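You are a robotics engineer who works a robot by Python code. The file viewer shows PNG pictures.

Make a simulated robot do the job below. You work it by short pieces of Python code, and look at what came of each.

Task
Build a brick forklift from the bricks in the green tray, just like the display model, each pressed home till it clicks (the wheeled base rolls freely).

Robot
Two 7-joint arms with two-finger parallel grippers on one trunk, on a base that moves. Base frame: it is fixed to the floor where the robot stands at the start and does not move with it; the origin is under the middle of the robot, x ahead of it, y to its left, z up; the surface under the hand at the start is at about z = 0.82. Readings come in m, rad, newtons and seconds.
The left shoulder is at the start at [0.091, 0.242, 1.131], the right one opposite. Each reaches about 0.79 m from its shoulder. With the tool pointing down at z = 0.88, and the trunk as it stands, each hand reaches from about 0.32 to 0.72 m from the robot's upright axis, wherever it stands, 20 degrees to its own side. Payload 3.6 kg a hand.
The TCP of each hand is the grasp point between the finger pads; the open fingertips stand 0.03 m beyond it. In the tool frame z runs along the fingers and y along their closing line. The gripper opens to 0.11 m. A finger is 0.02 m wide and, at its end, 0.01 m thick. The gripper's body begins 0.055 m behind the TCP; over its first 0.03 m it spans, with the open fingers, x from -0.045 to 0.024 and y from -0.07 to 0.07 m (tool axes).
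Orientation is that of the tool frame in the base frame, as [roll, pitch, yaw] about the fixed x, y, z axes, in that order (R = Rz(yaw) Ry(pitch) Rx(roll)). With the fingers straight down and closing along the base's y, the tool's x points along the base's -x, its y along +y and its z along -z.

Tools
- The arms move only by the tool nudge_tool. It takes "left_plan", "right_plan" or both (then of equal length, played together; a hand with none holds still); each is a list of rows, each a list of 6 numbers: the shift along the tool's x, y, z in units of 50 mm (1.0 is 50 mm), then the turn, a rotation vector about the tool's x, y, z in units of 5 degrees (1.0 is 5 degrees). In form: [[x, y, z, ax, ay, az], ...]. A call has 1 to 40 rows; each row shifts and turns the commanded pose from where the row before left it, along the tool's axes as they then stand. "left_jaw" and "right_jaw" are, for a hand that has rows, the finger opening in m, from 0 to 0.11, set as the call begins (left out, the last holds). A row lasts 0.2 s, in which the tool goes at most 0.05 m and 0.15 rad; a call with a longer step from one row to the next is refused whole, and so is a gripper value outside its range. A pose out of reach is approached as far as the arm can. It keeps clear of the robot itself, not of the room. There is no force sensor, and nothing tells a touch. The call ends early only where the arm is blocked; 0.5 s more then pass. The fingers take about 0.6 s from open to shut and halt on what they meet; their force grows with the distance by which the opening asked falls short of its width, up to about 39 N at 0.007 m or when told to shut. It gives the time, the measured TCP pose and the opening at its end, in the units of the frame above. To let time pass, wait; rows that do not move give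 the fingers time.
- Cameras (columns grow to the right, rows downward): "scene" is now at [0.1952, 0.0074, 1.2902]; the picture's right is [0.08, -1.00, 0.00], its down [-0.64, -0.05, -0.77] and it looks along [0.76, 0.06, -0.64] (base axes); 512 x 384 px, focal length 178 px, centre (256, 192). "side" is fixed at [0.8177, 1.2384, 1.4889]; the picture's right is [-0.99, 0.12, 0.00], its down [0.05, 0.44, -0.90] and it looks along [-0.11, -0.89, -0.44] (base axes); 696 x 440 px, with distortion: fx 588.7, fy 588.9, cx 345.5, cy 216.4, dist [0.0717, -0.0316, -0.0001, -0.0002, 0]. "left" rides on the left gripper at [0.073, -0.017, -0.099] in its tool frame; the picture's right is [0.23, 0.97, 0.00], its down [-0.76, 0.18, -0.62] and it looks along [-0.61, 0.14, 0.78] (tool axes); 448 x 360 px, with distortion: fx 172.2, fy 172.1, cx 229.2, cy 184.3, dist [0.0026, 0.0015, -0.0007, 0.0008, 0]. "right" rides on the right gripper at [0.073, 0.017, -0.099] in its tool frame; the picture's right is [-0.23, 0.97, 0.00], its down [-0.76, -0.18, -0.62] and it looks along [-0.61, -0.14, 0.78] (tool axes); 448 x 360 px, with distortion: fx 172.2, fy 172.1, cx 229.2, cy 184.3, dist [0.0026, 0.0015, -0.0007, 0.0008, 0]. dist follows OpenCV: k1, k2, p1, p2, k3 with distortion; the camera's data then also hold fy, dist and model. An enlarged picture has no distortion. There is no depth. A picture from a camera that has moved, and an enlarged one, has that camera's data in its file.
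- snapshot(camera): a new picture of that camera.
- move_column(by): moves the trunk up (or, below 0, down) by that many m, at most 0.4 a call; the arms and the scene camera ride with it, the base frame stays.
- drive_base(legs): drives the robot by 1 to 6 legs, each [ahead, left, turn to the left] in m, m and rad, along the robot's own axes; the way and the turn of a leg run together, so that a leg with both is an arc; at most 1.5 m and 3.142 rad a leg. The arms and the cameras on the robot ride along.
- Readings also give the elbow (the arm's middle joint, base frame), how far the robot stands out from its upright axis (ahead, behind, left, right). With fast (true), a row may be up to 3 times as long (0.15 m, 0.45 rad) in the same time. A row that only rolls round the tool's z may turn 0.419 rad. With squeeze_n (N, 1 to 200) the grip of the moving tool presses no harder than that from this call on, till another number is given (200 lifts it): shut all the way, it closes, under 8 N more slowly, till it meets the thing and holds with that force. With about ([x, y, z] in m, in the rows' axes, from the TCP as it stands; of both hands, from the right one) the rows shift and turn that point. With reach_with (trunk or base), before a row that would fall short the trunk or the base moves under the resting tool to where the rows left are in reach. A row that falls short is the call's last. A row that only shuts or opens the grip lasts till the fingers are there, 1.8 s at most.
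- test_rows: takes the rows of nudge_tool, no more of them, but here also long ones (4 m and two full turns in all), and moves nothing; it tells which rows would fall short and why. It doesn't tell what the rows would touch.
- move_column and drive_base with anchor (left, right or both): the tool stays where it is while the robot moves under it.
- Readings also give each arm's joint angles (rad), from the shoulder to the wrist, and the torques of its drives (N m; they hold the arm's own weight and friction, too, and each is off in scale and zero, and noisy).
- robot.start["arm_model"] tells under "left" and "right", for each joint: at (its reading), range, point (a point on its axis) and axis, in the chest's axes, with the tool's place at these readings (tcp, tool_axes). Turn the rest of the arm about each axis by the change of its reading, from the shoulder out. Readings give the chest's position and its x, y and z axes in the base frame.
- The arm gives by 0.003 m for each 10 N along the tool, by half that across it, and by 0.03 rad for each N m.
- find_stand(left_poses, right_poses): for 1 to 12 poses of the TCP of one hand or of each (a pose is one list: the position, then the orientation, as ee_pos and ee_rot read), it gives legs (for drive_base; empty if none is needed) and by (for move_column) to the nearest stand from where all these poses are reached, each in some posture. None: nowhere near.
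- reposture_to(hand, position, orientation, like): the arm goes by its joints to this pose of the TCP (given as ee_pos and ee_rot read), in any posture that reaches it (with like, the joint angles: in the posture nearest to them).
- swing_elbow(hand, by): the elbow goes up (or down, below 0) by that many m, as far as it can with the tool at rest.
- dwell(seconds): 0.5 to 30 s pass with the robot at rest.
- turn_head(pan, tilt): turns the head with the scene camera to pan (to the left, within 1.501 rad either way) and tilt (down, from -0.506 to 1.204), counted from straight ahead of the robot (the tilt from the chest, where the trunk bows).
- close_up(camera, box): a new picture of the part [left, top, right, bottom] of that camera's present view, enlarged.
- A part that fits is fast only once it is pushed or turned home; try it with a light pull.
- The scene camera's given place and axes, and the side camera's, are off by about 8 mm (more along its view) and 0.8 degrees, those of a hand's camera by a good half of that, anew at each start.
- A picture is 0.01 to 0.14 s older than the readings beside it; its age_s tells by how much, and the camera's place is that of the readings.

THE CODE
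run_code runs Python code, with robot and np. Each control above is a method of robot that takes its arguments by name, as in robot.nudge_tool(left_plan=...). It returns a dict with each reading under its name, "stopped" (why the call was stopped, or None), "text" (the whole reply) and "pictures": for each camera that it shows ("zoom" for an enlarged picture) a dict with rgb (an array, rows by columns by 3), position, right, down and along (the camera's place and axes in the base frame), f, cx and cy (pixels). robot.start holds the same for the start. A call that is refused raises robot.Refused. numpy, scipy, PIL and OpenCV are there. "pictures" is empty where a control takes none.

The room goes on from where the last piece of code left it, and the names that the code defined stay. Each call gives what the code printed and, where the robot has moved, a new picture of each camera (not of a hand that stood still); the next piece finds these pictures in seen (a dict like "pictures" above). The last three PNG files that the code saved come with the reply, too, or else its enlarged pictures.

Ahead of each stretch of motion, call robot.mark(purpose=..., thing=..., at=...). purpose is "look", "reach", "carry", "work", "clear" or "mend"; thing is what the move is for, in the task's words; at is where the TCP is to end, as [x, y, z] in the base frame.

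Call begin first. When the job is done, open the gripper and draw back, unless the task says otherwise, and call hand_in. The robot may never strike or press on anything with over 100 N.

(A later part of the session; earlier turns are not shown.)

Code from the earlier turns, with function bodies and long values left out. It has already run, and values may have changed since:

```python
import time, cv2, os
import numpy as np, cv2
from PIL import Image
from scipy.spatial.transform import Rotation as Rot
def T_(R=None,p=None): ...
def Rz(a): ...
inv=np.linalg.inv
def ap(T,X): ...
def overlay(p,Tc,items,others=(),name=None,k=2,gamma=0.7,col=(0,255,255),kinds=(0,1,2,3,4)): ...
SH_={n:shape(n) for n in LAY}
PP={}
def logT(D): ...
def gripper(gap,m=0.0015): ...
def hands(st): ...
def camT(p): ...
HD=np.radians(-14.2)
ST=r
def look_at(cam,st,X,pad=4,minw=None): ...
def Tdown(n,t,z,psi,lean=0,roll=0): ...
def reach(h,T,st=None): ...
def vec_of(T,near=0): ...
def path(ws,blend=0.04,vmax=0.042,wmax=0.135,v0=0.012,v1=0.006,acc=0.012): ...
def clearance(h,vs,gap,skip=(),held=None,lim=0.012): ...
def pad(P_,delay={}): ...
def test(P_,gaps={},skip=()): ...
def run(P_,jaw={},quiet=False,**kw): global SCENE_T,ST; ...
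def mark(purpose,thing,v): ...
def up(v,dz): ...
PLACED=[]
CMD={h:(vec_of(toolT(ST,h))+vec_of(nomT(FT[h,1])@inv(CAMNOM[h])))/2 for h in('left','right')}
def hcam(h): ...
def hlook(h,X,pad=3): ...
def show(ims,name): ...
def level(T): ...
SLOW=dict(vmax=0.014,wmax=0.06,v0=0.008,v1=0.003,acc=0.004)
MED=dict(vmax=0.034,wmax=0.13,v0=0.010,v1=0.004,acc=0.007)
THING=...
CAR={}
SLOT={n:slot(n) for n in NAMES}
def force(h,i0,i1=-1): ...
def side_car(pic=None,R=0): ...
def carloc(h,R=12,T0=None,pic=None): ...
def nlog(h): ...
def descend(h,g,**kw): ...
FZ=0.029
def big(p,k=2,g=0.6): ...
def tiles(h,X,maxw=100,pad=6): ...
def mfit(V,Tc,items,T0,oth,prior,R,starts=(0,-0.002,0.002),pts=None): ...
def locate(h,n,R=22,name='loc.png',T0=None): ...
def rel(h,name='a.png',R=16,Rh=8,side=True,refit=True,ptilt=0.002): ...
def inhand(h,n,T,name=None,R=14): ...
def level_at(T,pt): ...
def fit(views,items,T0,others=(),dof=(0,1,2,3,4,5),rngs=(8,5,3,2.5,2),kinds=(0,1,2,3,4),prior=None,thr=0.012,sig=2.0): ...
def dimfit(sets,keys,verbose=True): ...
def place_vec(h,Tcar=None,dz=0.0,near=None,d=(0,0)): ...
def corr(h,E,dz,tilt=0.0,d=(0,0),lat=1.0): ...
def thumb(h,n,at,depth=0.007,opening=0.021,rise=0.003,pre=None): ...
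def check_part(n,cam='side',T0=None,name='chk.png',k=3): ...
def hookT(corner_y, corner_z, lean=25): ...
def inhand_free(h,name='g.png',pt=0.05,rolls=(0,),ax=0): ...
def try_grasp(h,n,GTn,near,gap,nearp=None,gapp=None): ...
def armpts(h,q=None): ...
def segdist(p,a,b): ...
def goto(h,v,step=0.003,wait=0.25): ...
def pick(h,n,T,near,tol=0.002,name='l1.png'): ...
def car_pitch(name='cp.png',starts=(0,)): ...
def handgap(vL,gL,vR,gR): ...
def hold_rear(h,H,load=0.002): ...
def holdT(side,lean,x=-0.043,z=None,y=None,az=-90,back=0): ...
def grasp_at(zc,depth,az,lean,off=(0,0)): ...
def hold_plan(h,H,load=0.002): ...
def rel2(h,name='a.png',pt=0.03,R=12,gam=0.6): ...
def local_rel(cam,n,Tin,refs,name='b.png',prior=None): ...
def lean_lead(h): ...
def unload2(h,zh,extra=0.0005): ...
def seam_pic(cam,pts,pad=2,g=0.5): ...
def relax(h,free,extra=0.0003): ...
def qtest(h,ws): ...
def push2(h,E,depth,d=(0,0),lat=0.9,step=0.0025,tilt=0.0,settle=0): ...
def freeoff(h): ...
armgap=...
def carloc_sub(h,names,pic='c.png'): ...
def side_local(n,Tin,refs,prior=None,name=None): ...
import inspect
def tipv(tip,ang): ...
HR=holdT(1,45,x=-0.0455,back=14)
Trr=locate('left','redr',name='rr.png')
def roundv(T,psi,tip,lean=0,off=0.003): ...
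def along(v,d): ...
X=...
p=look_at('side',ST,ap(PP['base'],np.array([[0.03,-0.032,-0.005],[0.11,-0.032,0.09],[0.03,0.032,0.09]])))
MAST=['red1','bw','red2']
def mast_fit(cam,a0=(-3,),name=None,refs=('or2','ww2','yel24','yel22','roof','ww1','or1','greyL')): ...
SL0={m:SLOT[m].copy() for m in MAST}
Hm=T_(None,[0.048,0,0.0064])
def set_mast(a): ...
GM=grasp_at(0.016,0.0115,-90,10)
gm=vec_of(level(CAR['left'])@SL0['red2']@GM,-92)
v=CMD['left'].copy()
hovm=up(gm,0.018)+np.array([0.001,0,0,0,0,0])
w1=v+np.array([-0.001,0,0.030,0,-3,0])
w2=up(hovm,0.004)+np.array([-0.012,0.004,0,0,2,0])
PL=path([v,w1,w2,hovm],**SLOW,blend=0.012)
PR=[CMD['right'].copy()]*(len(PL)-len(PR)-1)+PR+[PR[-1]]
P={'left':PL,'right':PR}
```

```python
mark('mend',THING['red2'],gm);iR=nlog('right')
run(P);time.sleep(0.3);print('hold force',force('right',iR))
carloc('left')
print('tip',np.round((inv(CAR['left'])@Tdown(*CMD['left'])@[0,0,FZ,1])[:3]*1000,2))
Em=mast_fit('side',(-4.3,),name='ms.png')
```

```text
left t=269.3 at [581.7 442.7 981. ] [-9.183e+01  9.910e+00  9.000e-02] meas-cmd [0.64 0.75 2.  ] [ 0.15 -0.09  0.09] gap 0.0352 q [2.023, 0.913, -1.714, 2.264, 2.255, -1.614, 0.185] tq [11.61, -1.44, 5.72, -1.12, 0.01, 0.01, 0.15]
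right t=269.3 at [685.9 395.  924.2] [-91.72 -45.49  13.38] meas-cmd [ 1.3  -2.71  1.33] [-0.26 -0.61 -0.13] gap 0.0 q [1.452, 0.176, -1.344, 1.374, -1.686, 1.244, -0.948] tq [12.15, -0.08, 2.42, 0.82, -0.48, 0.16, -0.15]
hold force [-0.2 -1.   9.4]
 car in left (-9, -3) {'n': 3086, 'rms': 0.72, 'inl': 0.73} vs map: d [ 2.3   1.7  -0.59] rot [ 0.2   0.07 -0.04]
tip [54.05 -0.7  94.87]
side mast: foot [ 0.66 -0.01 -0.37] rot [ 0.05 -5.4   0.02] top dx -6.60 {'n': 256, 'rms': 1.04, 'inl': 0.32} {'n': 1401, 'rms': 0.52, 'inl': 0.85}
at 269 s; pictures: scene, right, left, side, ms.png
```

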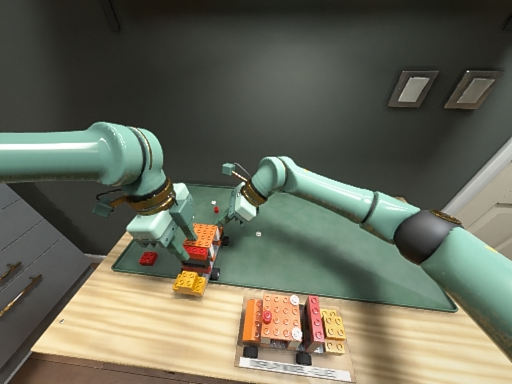

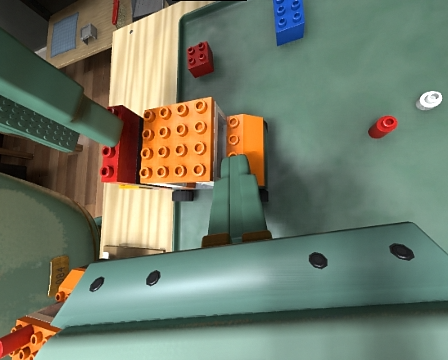

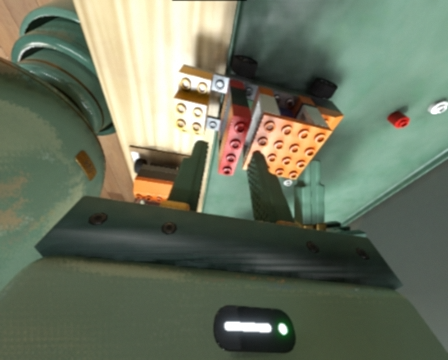

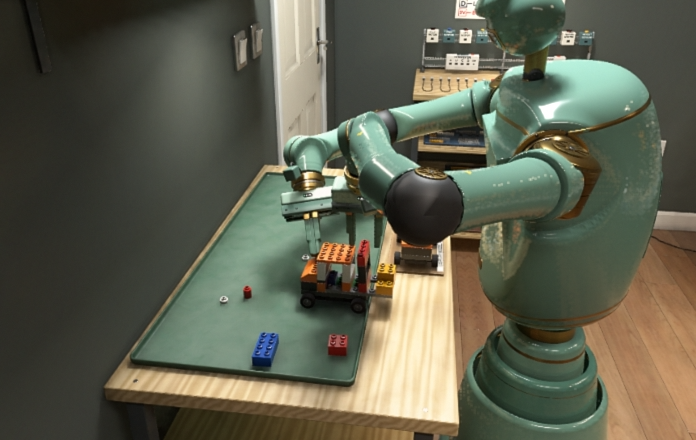

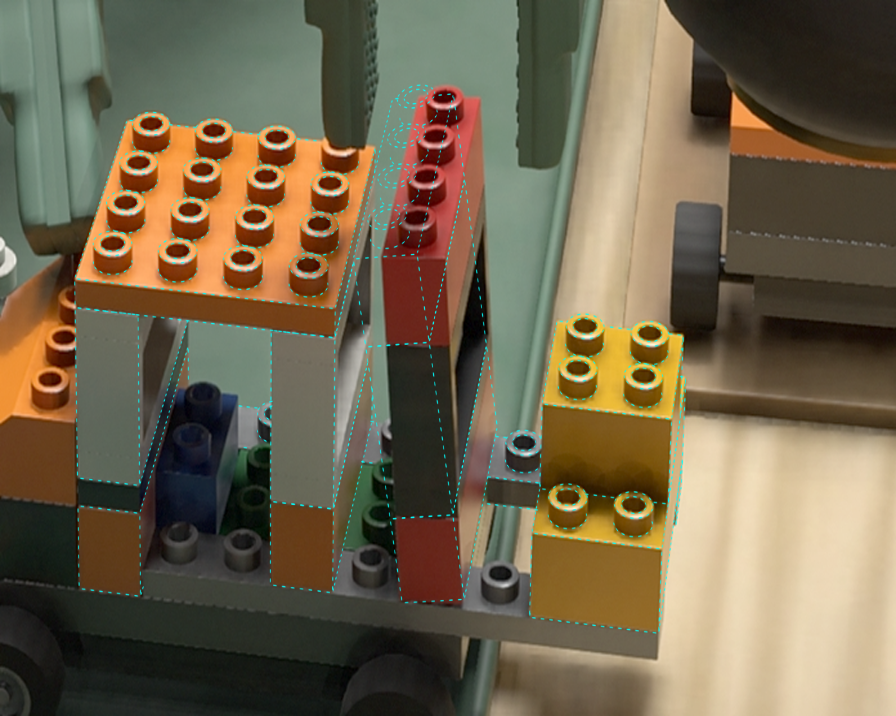

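```python
_mf=mast_fit
def mast_fit2(cam,a0=(0,),name=None):
    keep={m:SLOT[m] for m in MAST}
    for m in MAST: SLOT[m]=SL0[m]
    try: return _mf(cam,a0,name)
    finally: SLOT.update(keep)
def tipcar(h): return (inv(CAR[h])@Tdown(*CMD[h])@[0,0,FZ,1])[:3]
def tip_to(h,p,k=1.0):
    d=Rz(-HD)@CAR[h][:3,:3]@(np.array(p)-tipcar(h));d[:2]*=k;return CMD[h]+np.r_[d,0,0,0]
Em=mast_fit2('side',(-4.3,))
g=tip_to('left',[0.056,0.0005,0.0773]);mark('mend',THING['red2'],g)
run({'left':descend('left',g)});time.sleep(0.3)
carloc('left');print('tip',np.round(tipcar('left')*1000,2))
Em=mast_fit2('side',(-4.3,),name='ms.png')
```

```text
side mast: foot [ 0.13  0.   -0.03] rot [ 0.02 -4.35 -0.  ] top dx -5.72 {'n': 481, 'rms': 0.61, 'inl': 0.81} {'n': 1481, 'rms': 0.54, 'inl': 0.85}
left t=270.2 at [578.5 441.5 962.7] [-9.183e+01  9.910e+00  9.000e-02] meas-cmd [-0.59  0.73  1.27] [ 0.15 -0.09  0.09] gap 0.0352 q [1.977, 0.911, -1.726, 2.278, 2.189, -1.587, 0.19] tq [11.27, -1.15, 5.84, -0.45, -0.09, 0.11, 0.09]
 car in left (-10, -3) {'n': 2889, 'rms': 0.75, 'inl': 0.74} vs map: d [ 2.19  1.01 -0.86] rot [ 0.16  0.09 -0.01]
tip [56.08  1.12 77.59]
side mast: foot [ 0.12  0.   -0.03] rot [ 0.01 -4.36  0.01] top dx -5.74 {'n': 481, 'rms': 0.63, 'inl': 0.79} {'n': 1409, 'rms': 0.53, 'inl': 0.84}
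at 270 s; pictures: scene, left, side, ms.png
```

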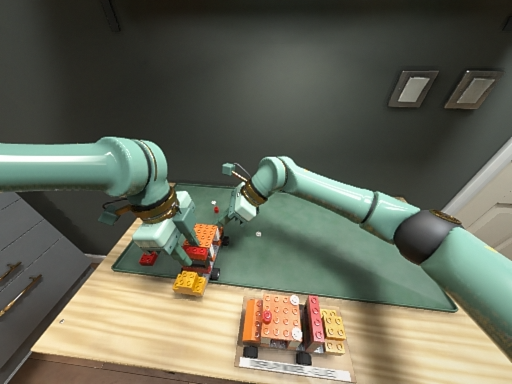

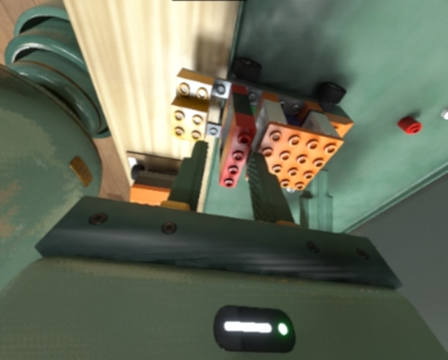

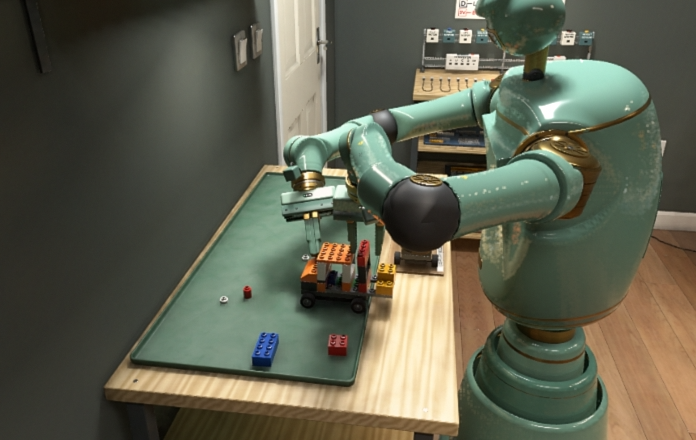

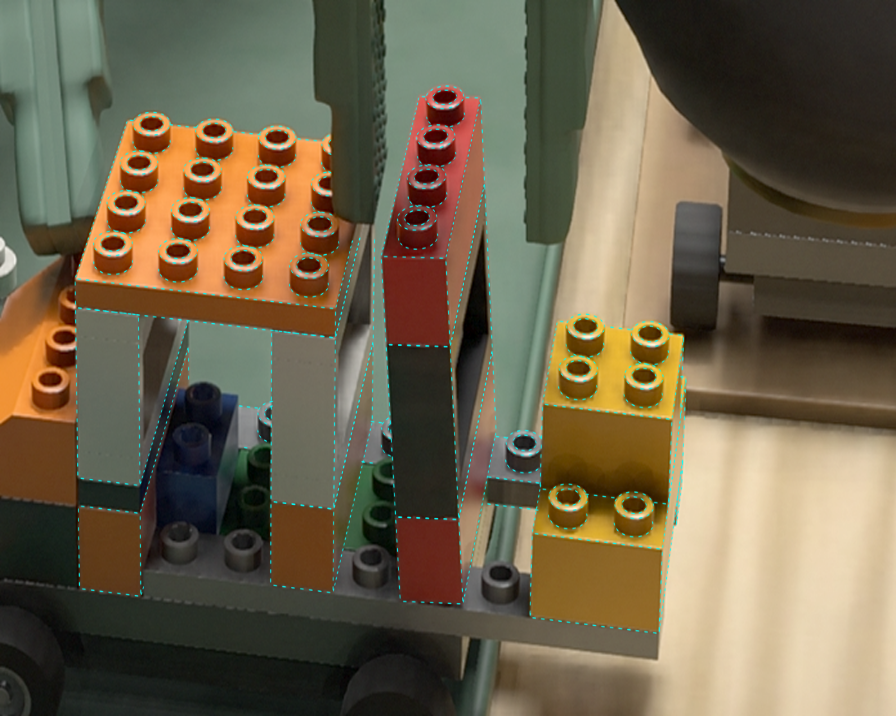

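```python
run({'left':[CMD['left'].copy()]*3},{'left':0.010});time.sleep(0.3)
set_mast(0)
Em=mast_fit2('side',(0,-0.8,0.8),name='ms.png')
carloc('left');print('tip',np.round(tipcar('left')*1000,2))
```

```text
left t=271.2 at [578.4 441.5 962.6] [-9.183e+01  9.910e+00  9.000e-02] meas-cmd [-0.69  0.71  1.17] [ 0.15 -0.09  0.09] gap 0.0146 q [1.977, 0.911, -1.726, 2.278, 2.189, -1.585, 0.19] tq [11.09, -1.27, 5.74, -0.78, -0.08, 0.08, 0.06]
side mast: foot [-0.02  0.01  0.51] rot [-0.03  0.04 -0.01] top dx 0.03 {'n': 389, 'rms': 0.72, 'inl': 0.73} {'n': 1510, 'rms': 0.54, 'inl': 0.85}
side mast: foot [-0.02  0.01  0.5 ] rot [-0.03  0.03 -0.01] top dx 0.02 {'n': 388, 'rms': 0.72, 'inl': 0.73} {'n': 1510, 'rms': 0.54, 'inl': 0.85}
side mast: foot [-0.02  0.01  0.51] rot [-0.03  0.04 -0.01] top dx 0.03 {'n': 389, 'rms': 0.7, 'inl': 0.73} {'n': 1510, 'rms': 0.54, 'inl': 0.85}
 car in left (-10, -3) {'n': 3035, 'rms': 0.77, 'inl': 0.73} vs map: d [ 1.99  0.94 -0.76] rot [ 0.12  0.05 -0.01]
tip [56.34  1.13 77.44]
at 271 s; pictures: scene, left, side, ms.png
```

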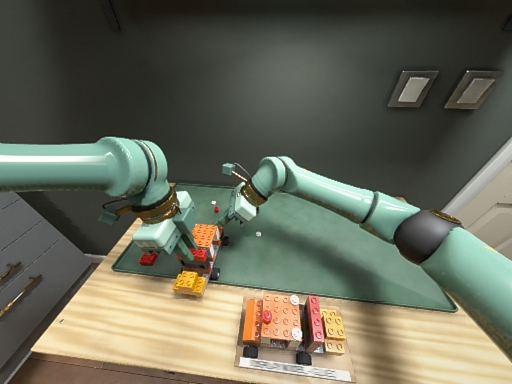

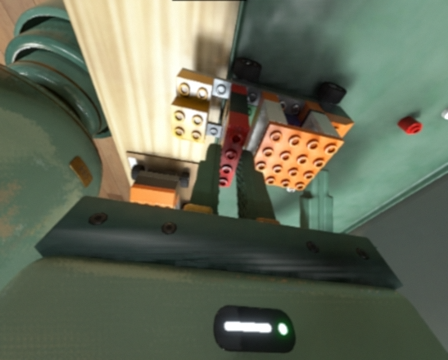

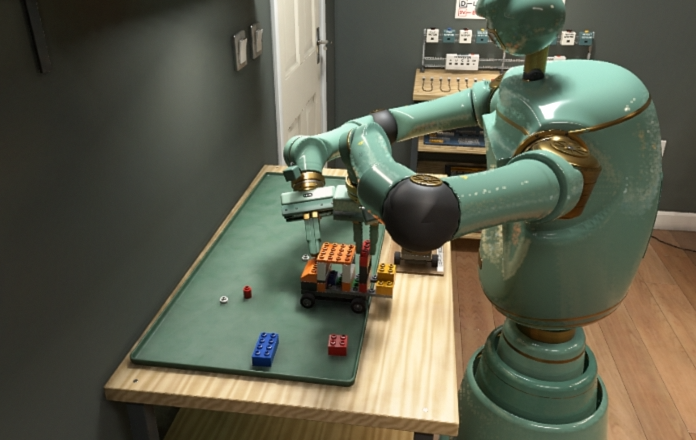

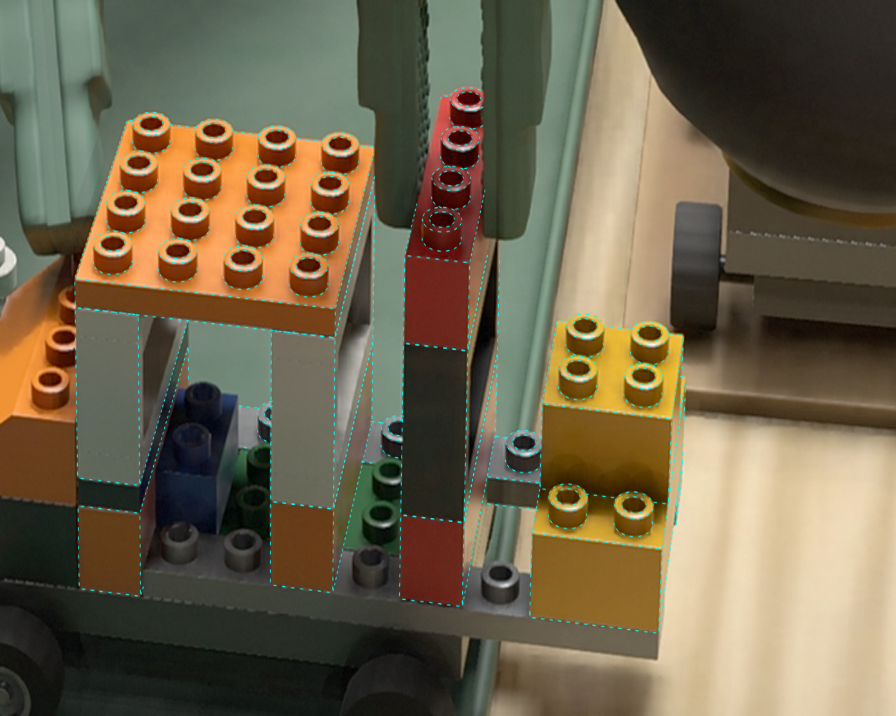

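```python
freeL=freeoff('left');v=CMD['left'].copy();zh=up(v,-0.0005);v2=up(zh,-0.0068);v2[:2]+=lean_lead('left')*0.0068
print(freeL,lean_lead('left'))
mark('mend',THING['red1'],zh);i0=nlog('left')
run({'left':[v+(v2-v)*s for s in(1/3,2/3,1,1)]});print('force',force('left',i0));time.sleep(0.2)
Em=mast_fit2('side',(0,),name='ms.png')
```

```text
[-0.68889533  0.7093666   1.16819294] [-0.0030051  -0.08676189]
left t=272.1 at [579.1 441.4 962.5] [-9.183e+01  9.910e+00  9.000e-02] meas-cmd [0.06 1.28 8.37] [ 0.15 -0.09  0.09] gap 0.0146 q [1.972, 0.911, -1.726, 2.276, 2.185, -1.585, 0.19] tq [7.02, -1.24, 2.72, -0.38, -0.34, -0.17, 0.06]
force [ 0.   0.  12.2]
side mast: foot [0.03 0.   0.01] rot [ 0.01 -0.09 -0.02] top dx -0.09 {'n': 372, 'rms': 0.74, 'inl': 0.71} {'n': 1458, 'rms': 0.55, 'inl': 0.86}
at 272 s; pictures: scene, side, ms.png
```

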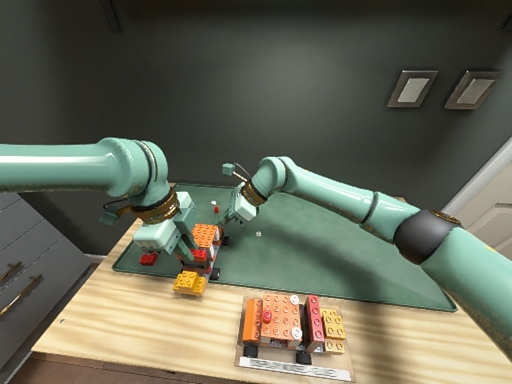

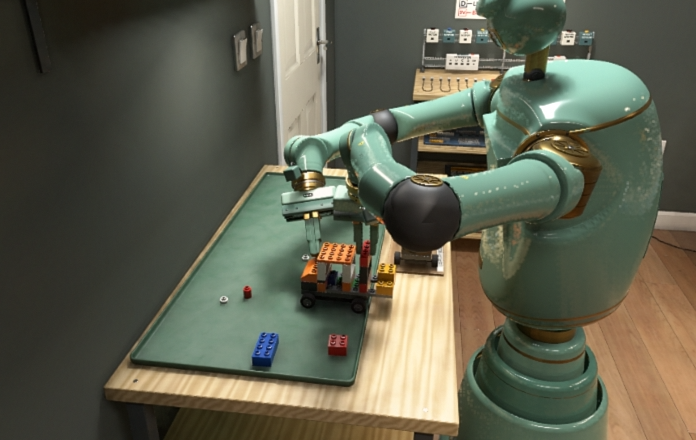

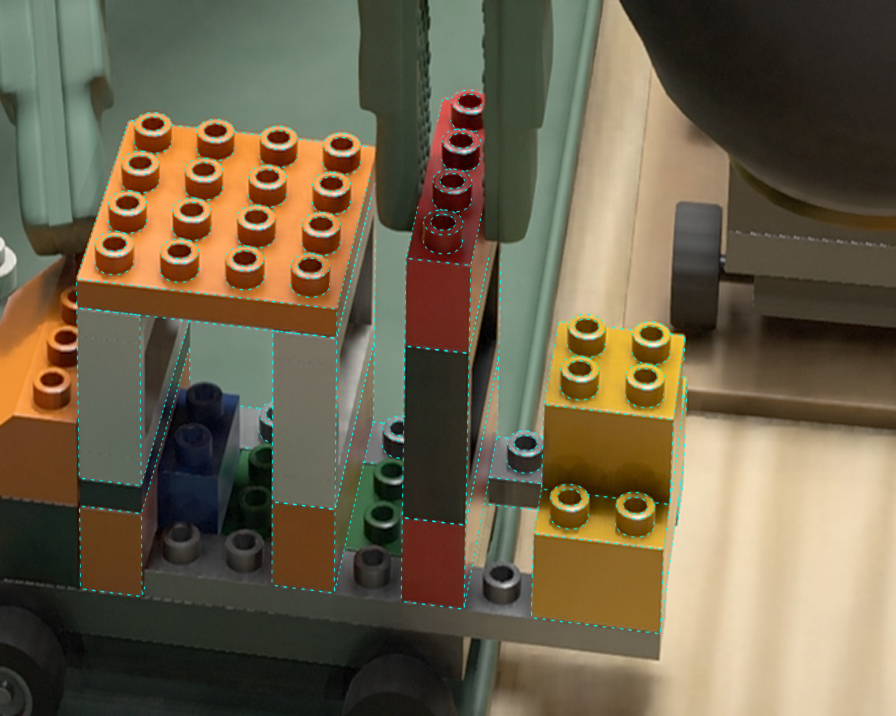

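```python
mark('clear',THING['red2'],up(zh,0.022))
v=CMD['left'].copy();vz=up(zh,-0.0006)
run({'left':[(v+vz)/2,vz]},quiet=True)
u=up(zh,0.024)+np.array([0,0.003,0,0,0,0])
PL=[vz,vz,up(zh,0.001)]+path([up(zh,0.001),u],**SLOW)
r=CMD['right'].copy();r1=up(r,0.007);r2=r+np.array([0.006,-0.008,0.018,0,0,0])
PR=path([r,r1,r2],**SLOW,blend=0.003);PR=[r]*(len(PL)-len(PR)+1)+PR;PL=PL+[PL[-1]]
run({'left':PL,'right':PR},{'left':0.026});time.sleep(0.2)
Em=mast_fit2('side',(0,),name='ms.png')
carloc('left');Em2=mast_fit2('left',(0,),name='ml.png')
```

```text
left t=275.3 at [578.6 444.2 986.1] [-9.172e+01  9.910e+00  9.000e-02] meas-cmd [-0.45  0.45  1.17] [ 0.27 -0.09  0.09] gap 0.0256 q [2.035, 0.923, -1.705, 2.272, 2.278, -1.628, 0.192] tq [10.94, -1.56, 5.9, -1.15, -0.07, 0.09, 0.09]
right t=275.3 at [691.9 388.4 939.6] [-91.72 -45.15  13.44] meas-cmd [ 1.31 -1.34 -1.27] [-0.26 -0.27 -0.07] gap 0.0 q [1.482, 0.192, -1.335, 1.374, -1.672, 1.278, -0.956] tq [16.12, -0.86, 6.16, 1.75, 0.57, -0.2, -0.15]
side mast: foot [0.01 0.   0.04] rot [ 0.04 -0.06  0.  ] top dx -0.08 {'n': 477, 'rms': 0.61, 'inl': 0.79} {'n': 1522, 'rms': 0.54, 'inl': 0.86}
 car in left (-8, -1) {'n': 3259, 'rms': 0.74, 'inl': 0.75} vs map: d [ 1.52  1.61 -0.55] rot [ 0.13  0.05 -0.05]
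left mast: foot [ 0.04  0.05 -0.1 ] rot [-0.01 -0.11 -0.02] top dx -0.10 {'n': 587, 'rms': 0.98, 'inl': 0.58} {'n': 1396, 'rms': 0.65, 'inl': 0.75}
at 275 s; pictures: scene, right, left, side, ms.png, ml.png
```

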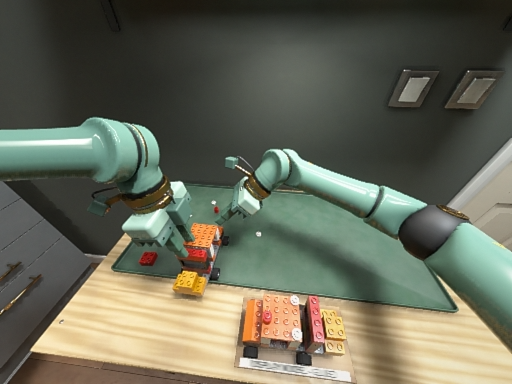

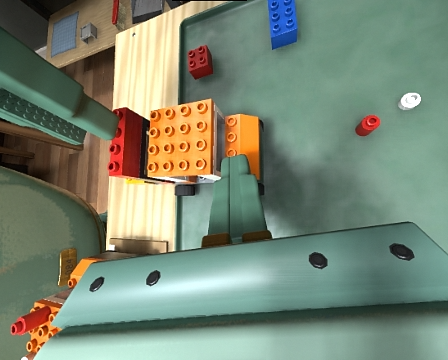

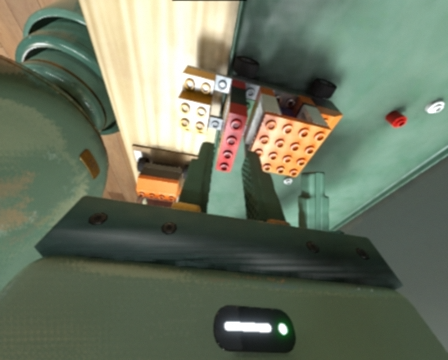

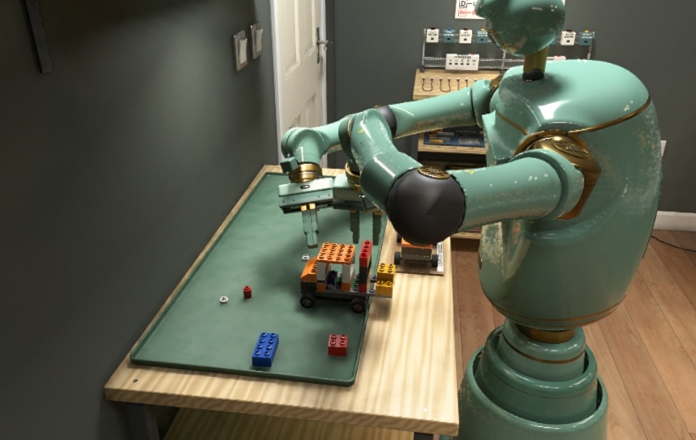

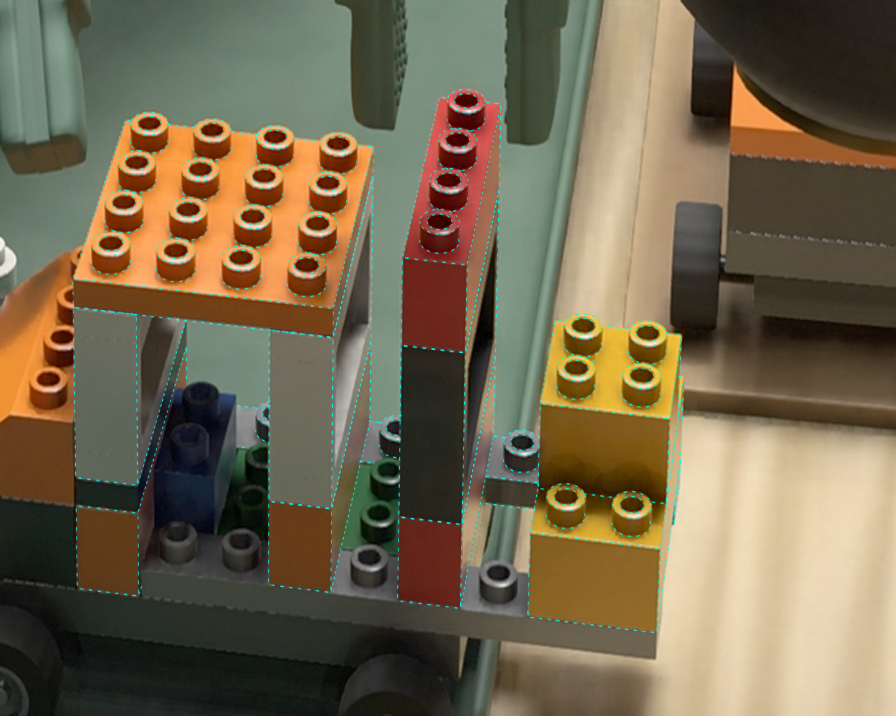

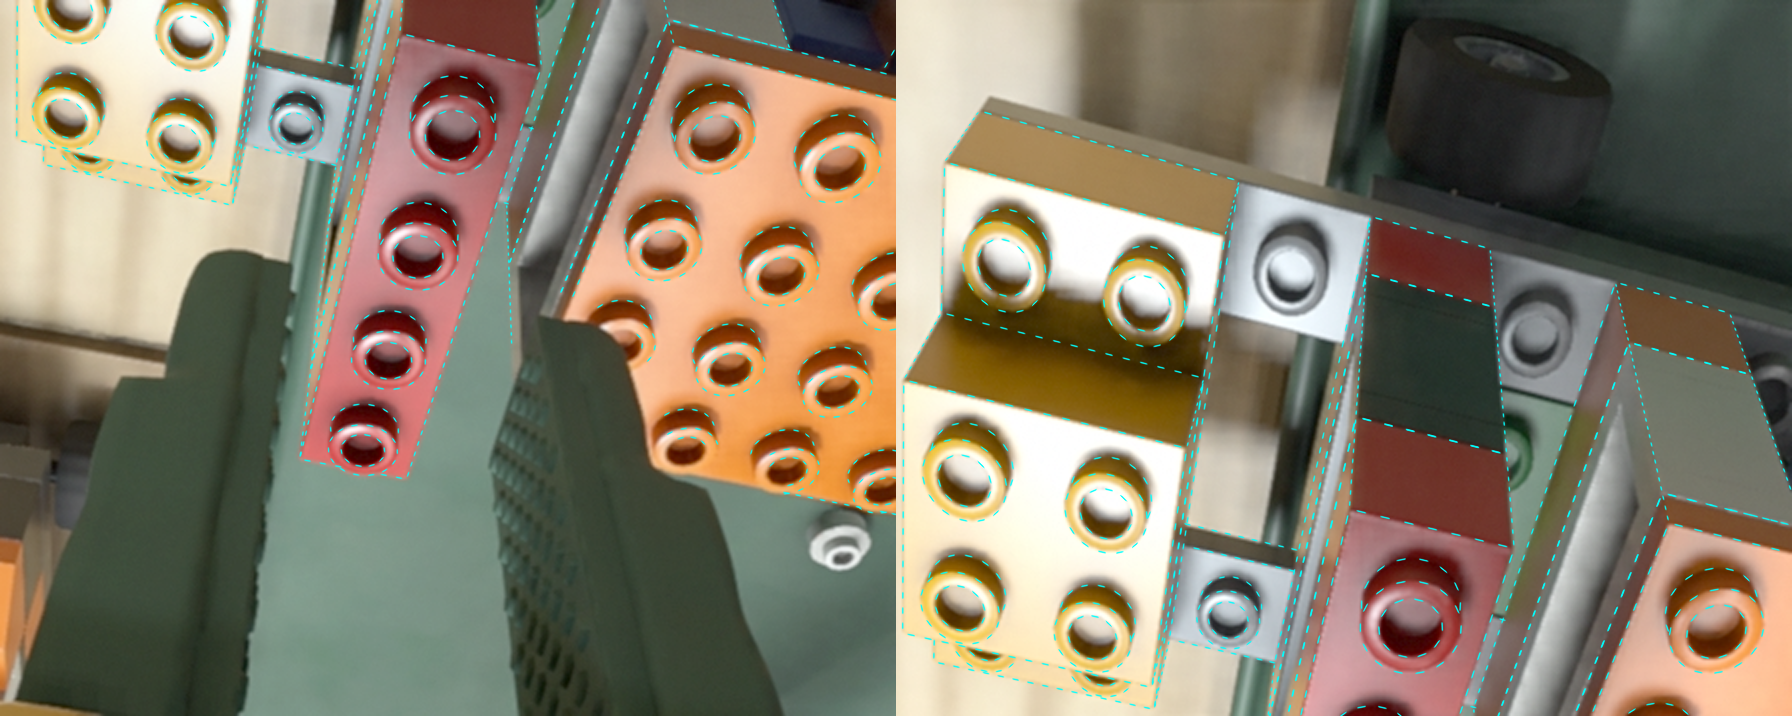

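```python
Tw1=PP['wr1'].copy()
gR=roundv(Tw1,-92,0.0066,off=0.003);hR=up(gR,0.016)
gL=roundv(Trr,-92,0.008,lean=10,off=0.0);hL=up(gL,0.026)+np.array([0,0.003,0,0,0,0])
r=CMD['right'].copy();v=CMD['left'].copy()
PR=path([r,np.array([0.715,0.34,0.93,-92,-20,6]),up(hR,0.012),hR],**MED,blend=0.015)
PL=path([v,np.array([0.60,0.47,0.995,-92,10,0]),np.array([0.70,0.51,0.985,-92,10,0]),np.array([0.80,0.485,0.925,-92,10,0]),hL],**MED,blend=0.025)
print(len(PR),len(PL))
P=pad({'left':PL,'right':PR})
print([handgap(a,0.028,b,0.022)[0] for a,b in zip(P['left'],P['right'])])
print(test(P,{'left':0.028,'right':0.022}))
print(handgap(gL,0.028,gR,0.022))
```

```text
10 12
[74, 83, 80, 82, 76, 67, 61, 56, 55, 51, 48, 47]
rows 12 every row is in reach
 clear left {}
 clear right {'base': (-0.2, 'finger', 0.0)}
True
(46, 'body', 'camera')
at 275 s; pictures: scene, side
```

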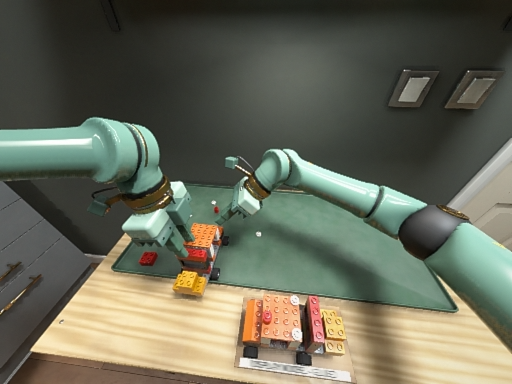

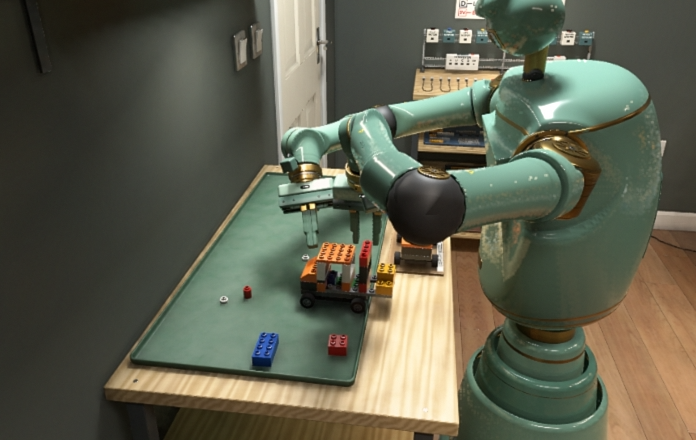

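```python
mark('reach',THING['wr1'],gR)
run(P,{'left':0.029});time.sleep(0.3)
Tw1=locate('right','wr1',name='w1.png')
Trr=locate('left','redr',name='rr.png',T0=Trr)
p=look_at('side',ST,ap(PP['wr1'],np.array([[x,y,z] for x in(-0.03,0.03) for y in(-0.02,0.02) for z in(0,0.04)])));Image.fromarray(big(p,2)).save('s.png')
```

```text
left t=278.1 at [810.4 467.3 886.4] [-91.72   9.91   0.21] meas-cmd [ 0.69  1.34 -0.4 ] [ 0.28 -0.09  0.21] gap 0.0285 q [1.696, 0.503, -1.634, 1.145, 2.187, -1.627, -0.515] tq [17.23, -0.67, 6.11, -0.43, -0.05, 0.13, 0.06]
right t=278.1 at [727.2 296.8 875.1] [-91.95  -0.11  -0.15] meas-cmd [ 1.99 -1.94 -0.68] [ 0.05 -0.11 -0.15] gap 0.0 q [1.758, 0.075, -1.78, 1.276, -2.009, 1.63, -0.806] tq [16.82, 1.05, 5.62, -0.56, 0.08, 0.01, -0.1]
right wr1 shift (-22, 3) {'n': 41, 'rms': 0.96, 'inl': 0.57} d(n,t,z) [-3.42  0.58  0.22] rot [-0. -0.  0.] | finger tip in its frame [ 2.36 -4.27 22.38]
left redr shift (-4, 5) {'n': 74, 'rms': 1.2, 'inl': 0.57} d(n,t,z) [-0.46 -0.51  0.43] rot [-0. -0. -0.] | finger tip in its frame [ 1.14  3.35 33.57]
at 278 s; pictures: scene, right, left, side, w1.png, rr.png, s.png
```

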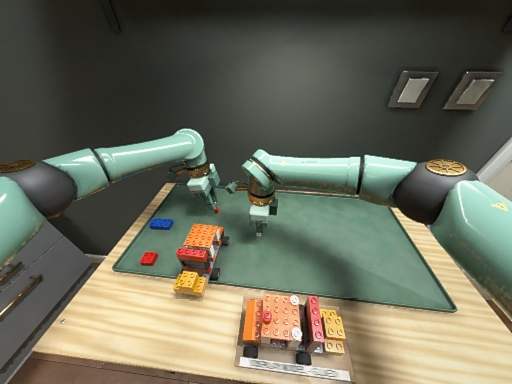

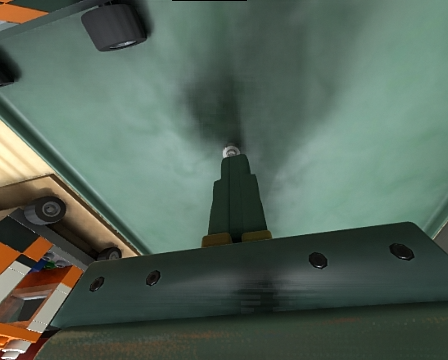

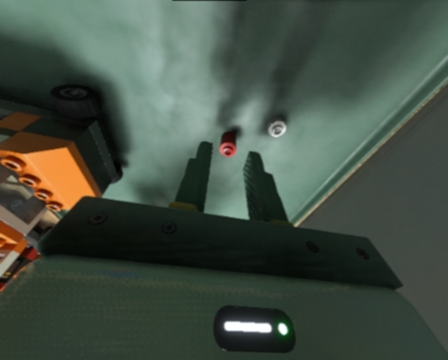

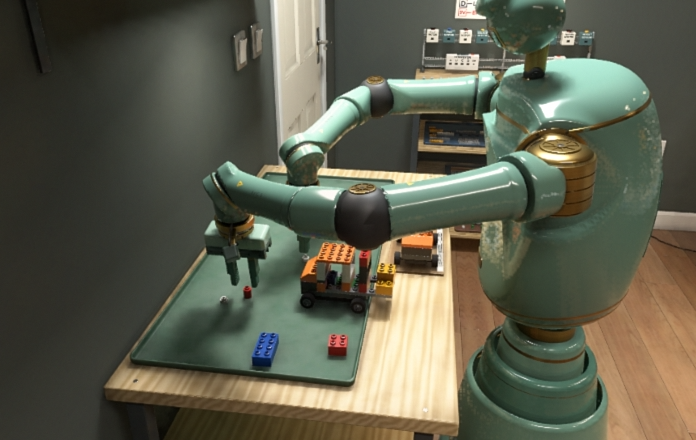

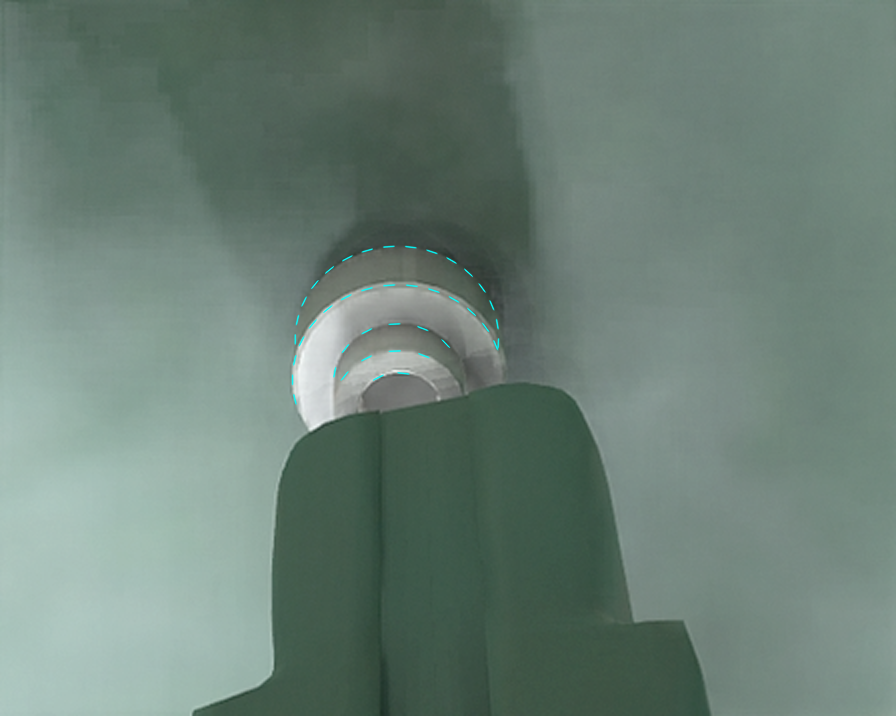

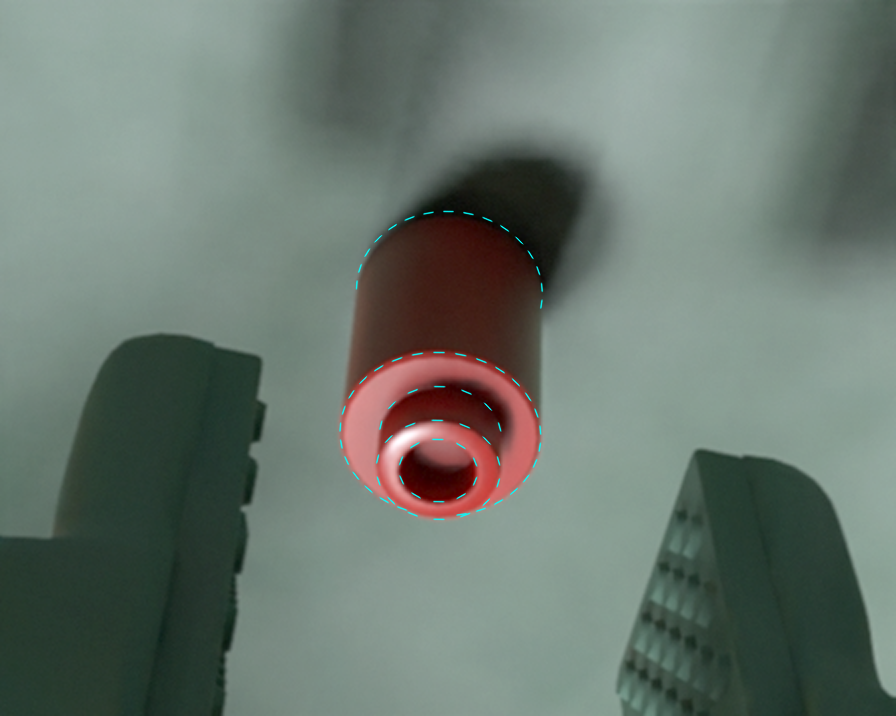

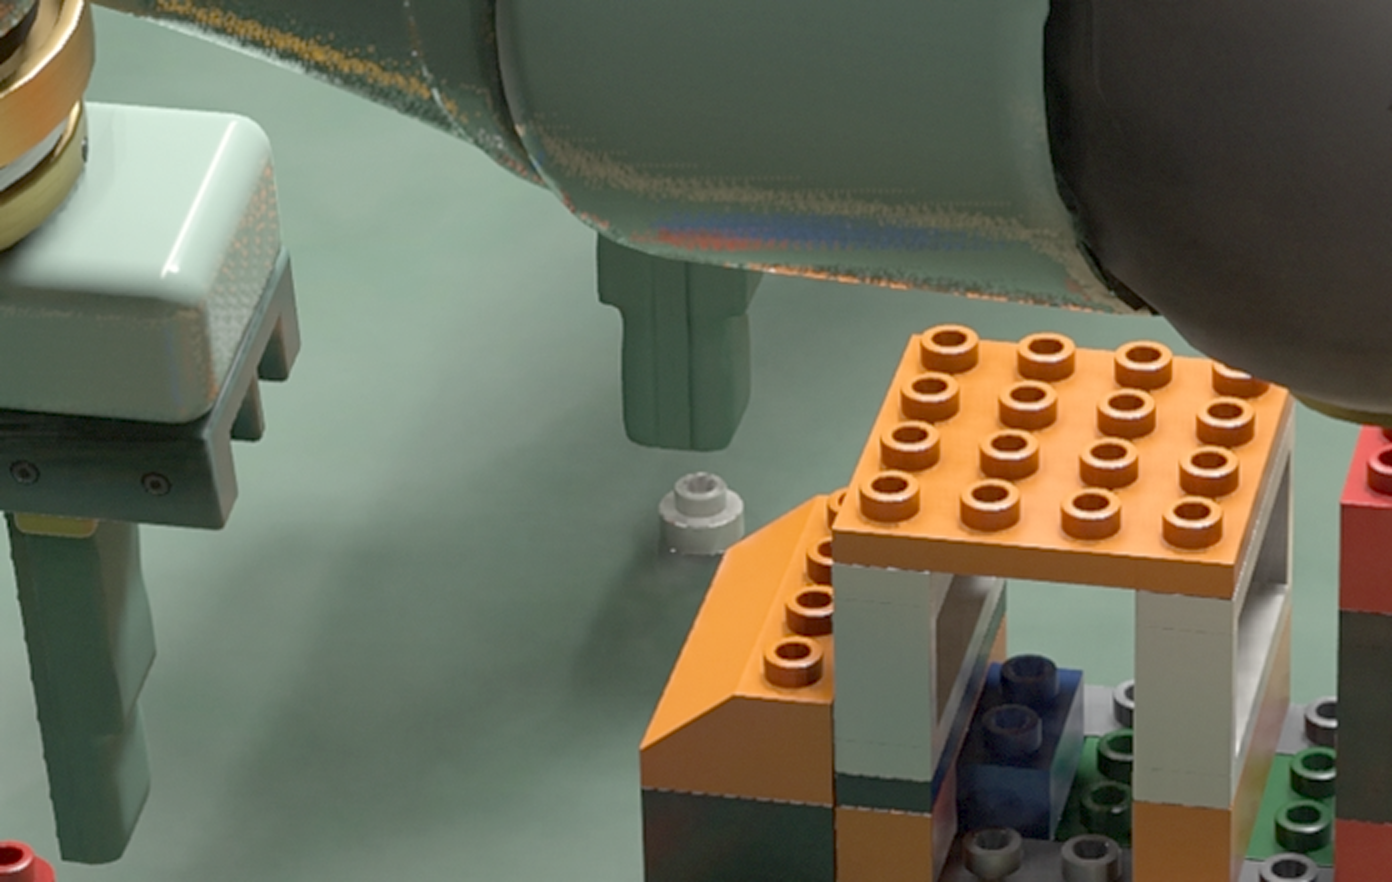

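```python
gR=roundv(Tw1,-92,0.0068,off=0.003);gL=roundv(Trr,-92,0.008,lean=10,off=0.0)
mark('reach',THING['wr1'],gR)
P=pad({'left':descend('left',gL),'right':[CMD['right']+(np.r_[gR[:2],CMD['right'][2:]]-CMD['right'])*0.5]+descend('right',gR)})
run(P,{'right':0.021});time.sleep(0.3)
Tw1=locate('right','wr1',name='w1.png',T0=Tw1,R=12)
Trr=locate('left','redr',name='rr.png',T0=Trr,R=12)
p=look_at('side',ST,ap(PP['wr1'],np.array([[x,y,z] for x in(-0.03,0.03) for y in(-0.02,0.02) for z in(0,0.04)])));Image.fromarray(big(p,4)[600:1500,800:2000]).save('s.png')
```

```text
left t=279.3 at [808.8 463.2 861.5] [-91.83   9.91   0.21] meas-cmd [-0.5   0.72  0.27] [ 0.17 -0.09  0.21] gap 0.0285 q [1.648, 0.487, -1.63, 1.129, 2.138, -1.58, -0.538] tq [18.09, -0.12, 5.93, 0.13, 0.02, 0.08, 0.14]
right t=279.3 at [724.  297.3 858.7] [-91.95  -0.11  -0.15] meas-cmd [ 2.18 -1.99 -1.5 ] [ 0.05 -0.11 -0.15] gap 0.0209 q [1.73, 0.073, -1.791, 1.278, -2.023, 1.604, -0.787] tq [16.39, 0.96, 5.8, -0.16, 0.0, -0.06, -0.11]
right wr1 shift (0, 0) {'n': 71, 'rms': 1.01, 'inl': 0.58} d(n,t,z) [ 0.1  -0.02 -0.01] rot [-0.  0. -0.] | finger tip in its frame [-0.91 -2.84  6.81]
left redr shift (2, 0) {'n': 64, 'rms': 1.03, 'inl': 0.56} d(n,t,z) [ 0.32  0.24 -0.12] rot [-0. -0. -0.] | finger tip in its frame [-0.36 -0.17  8.12]
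at 279 s; pictures: scene, right, left, side, w1.png, rr.png, s.png
```

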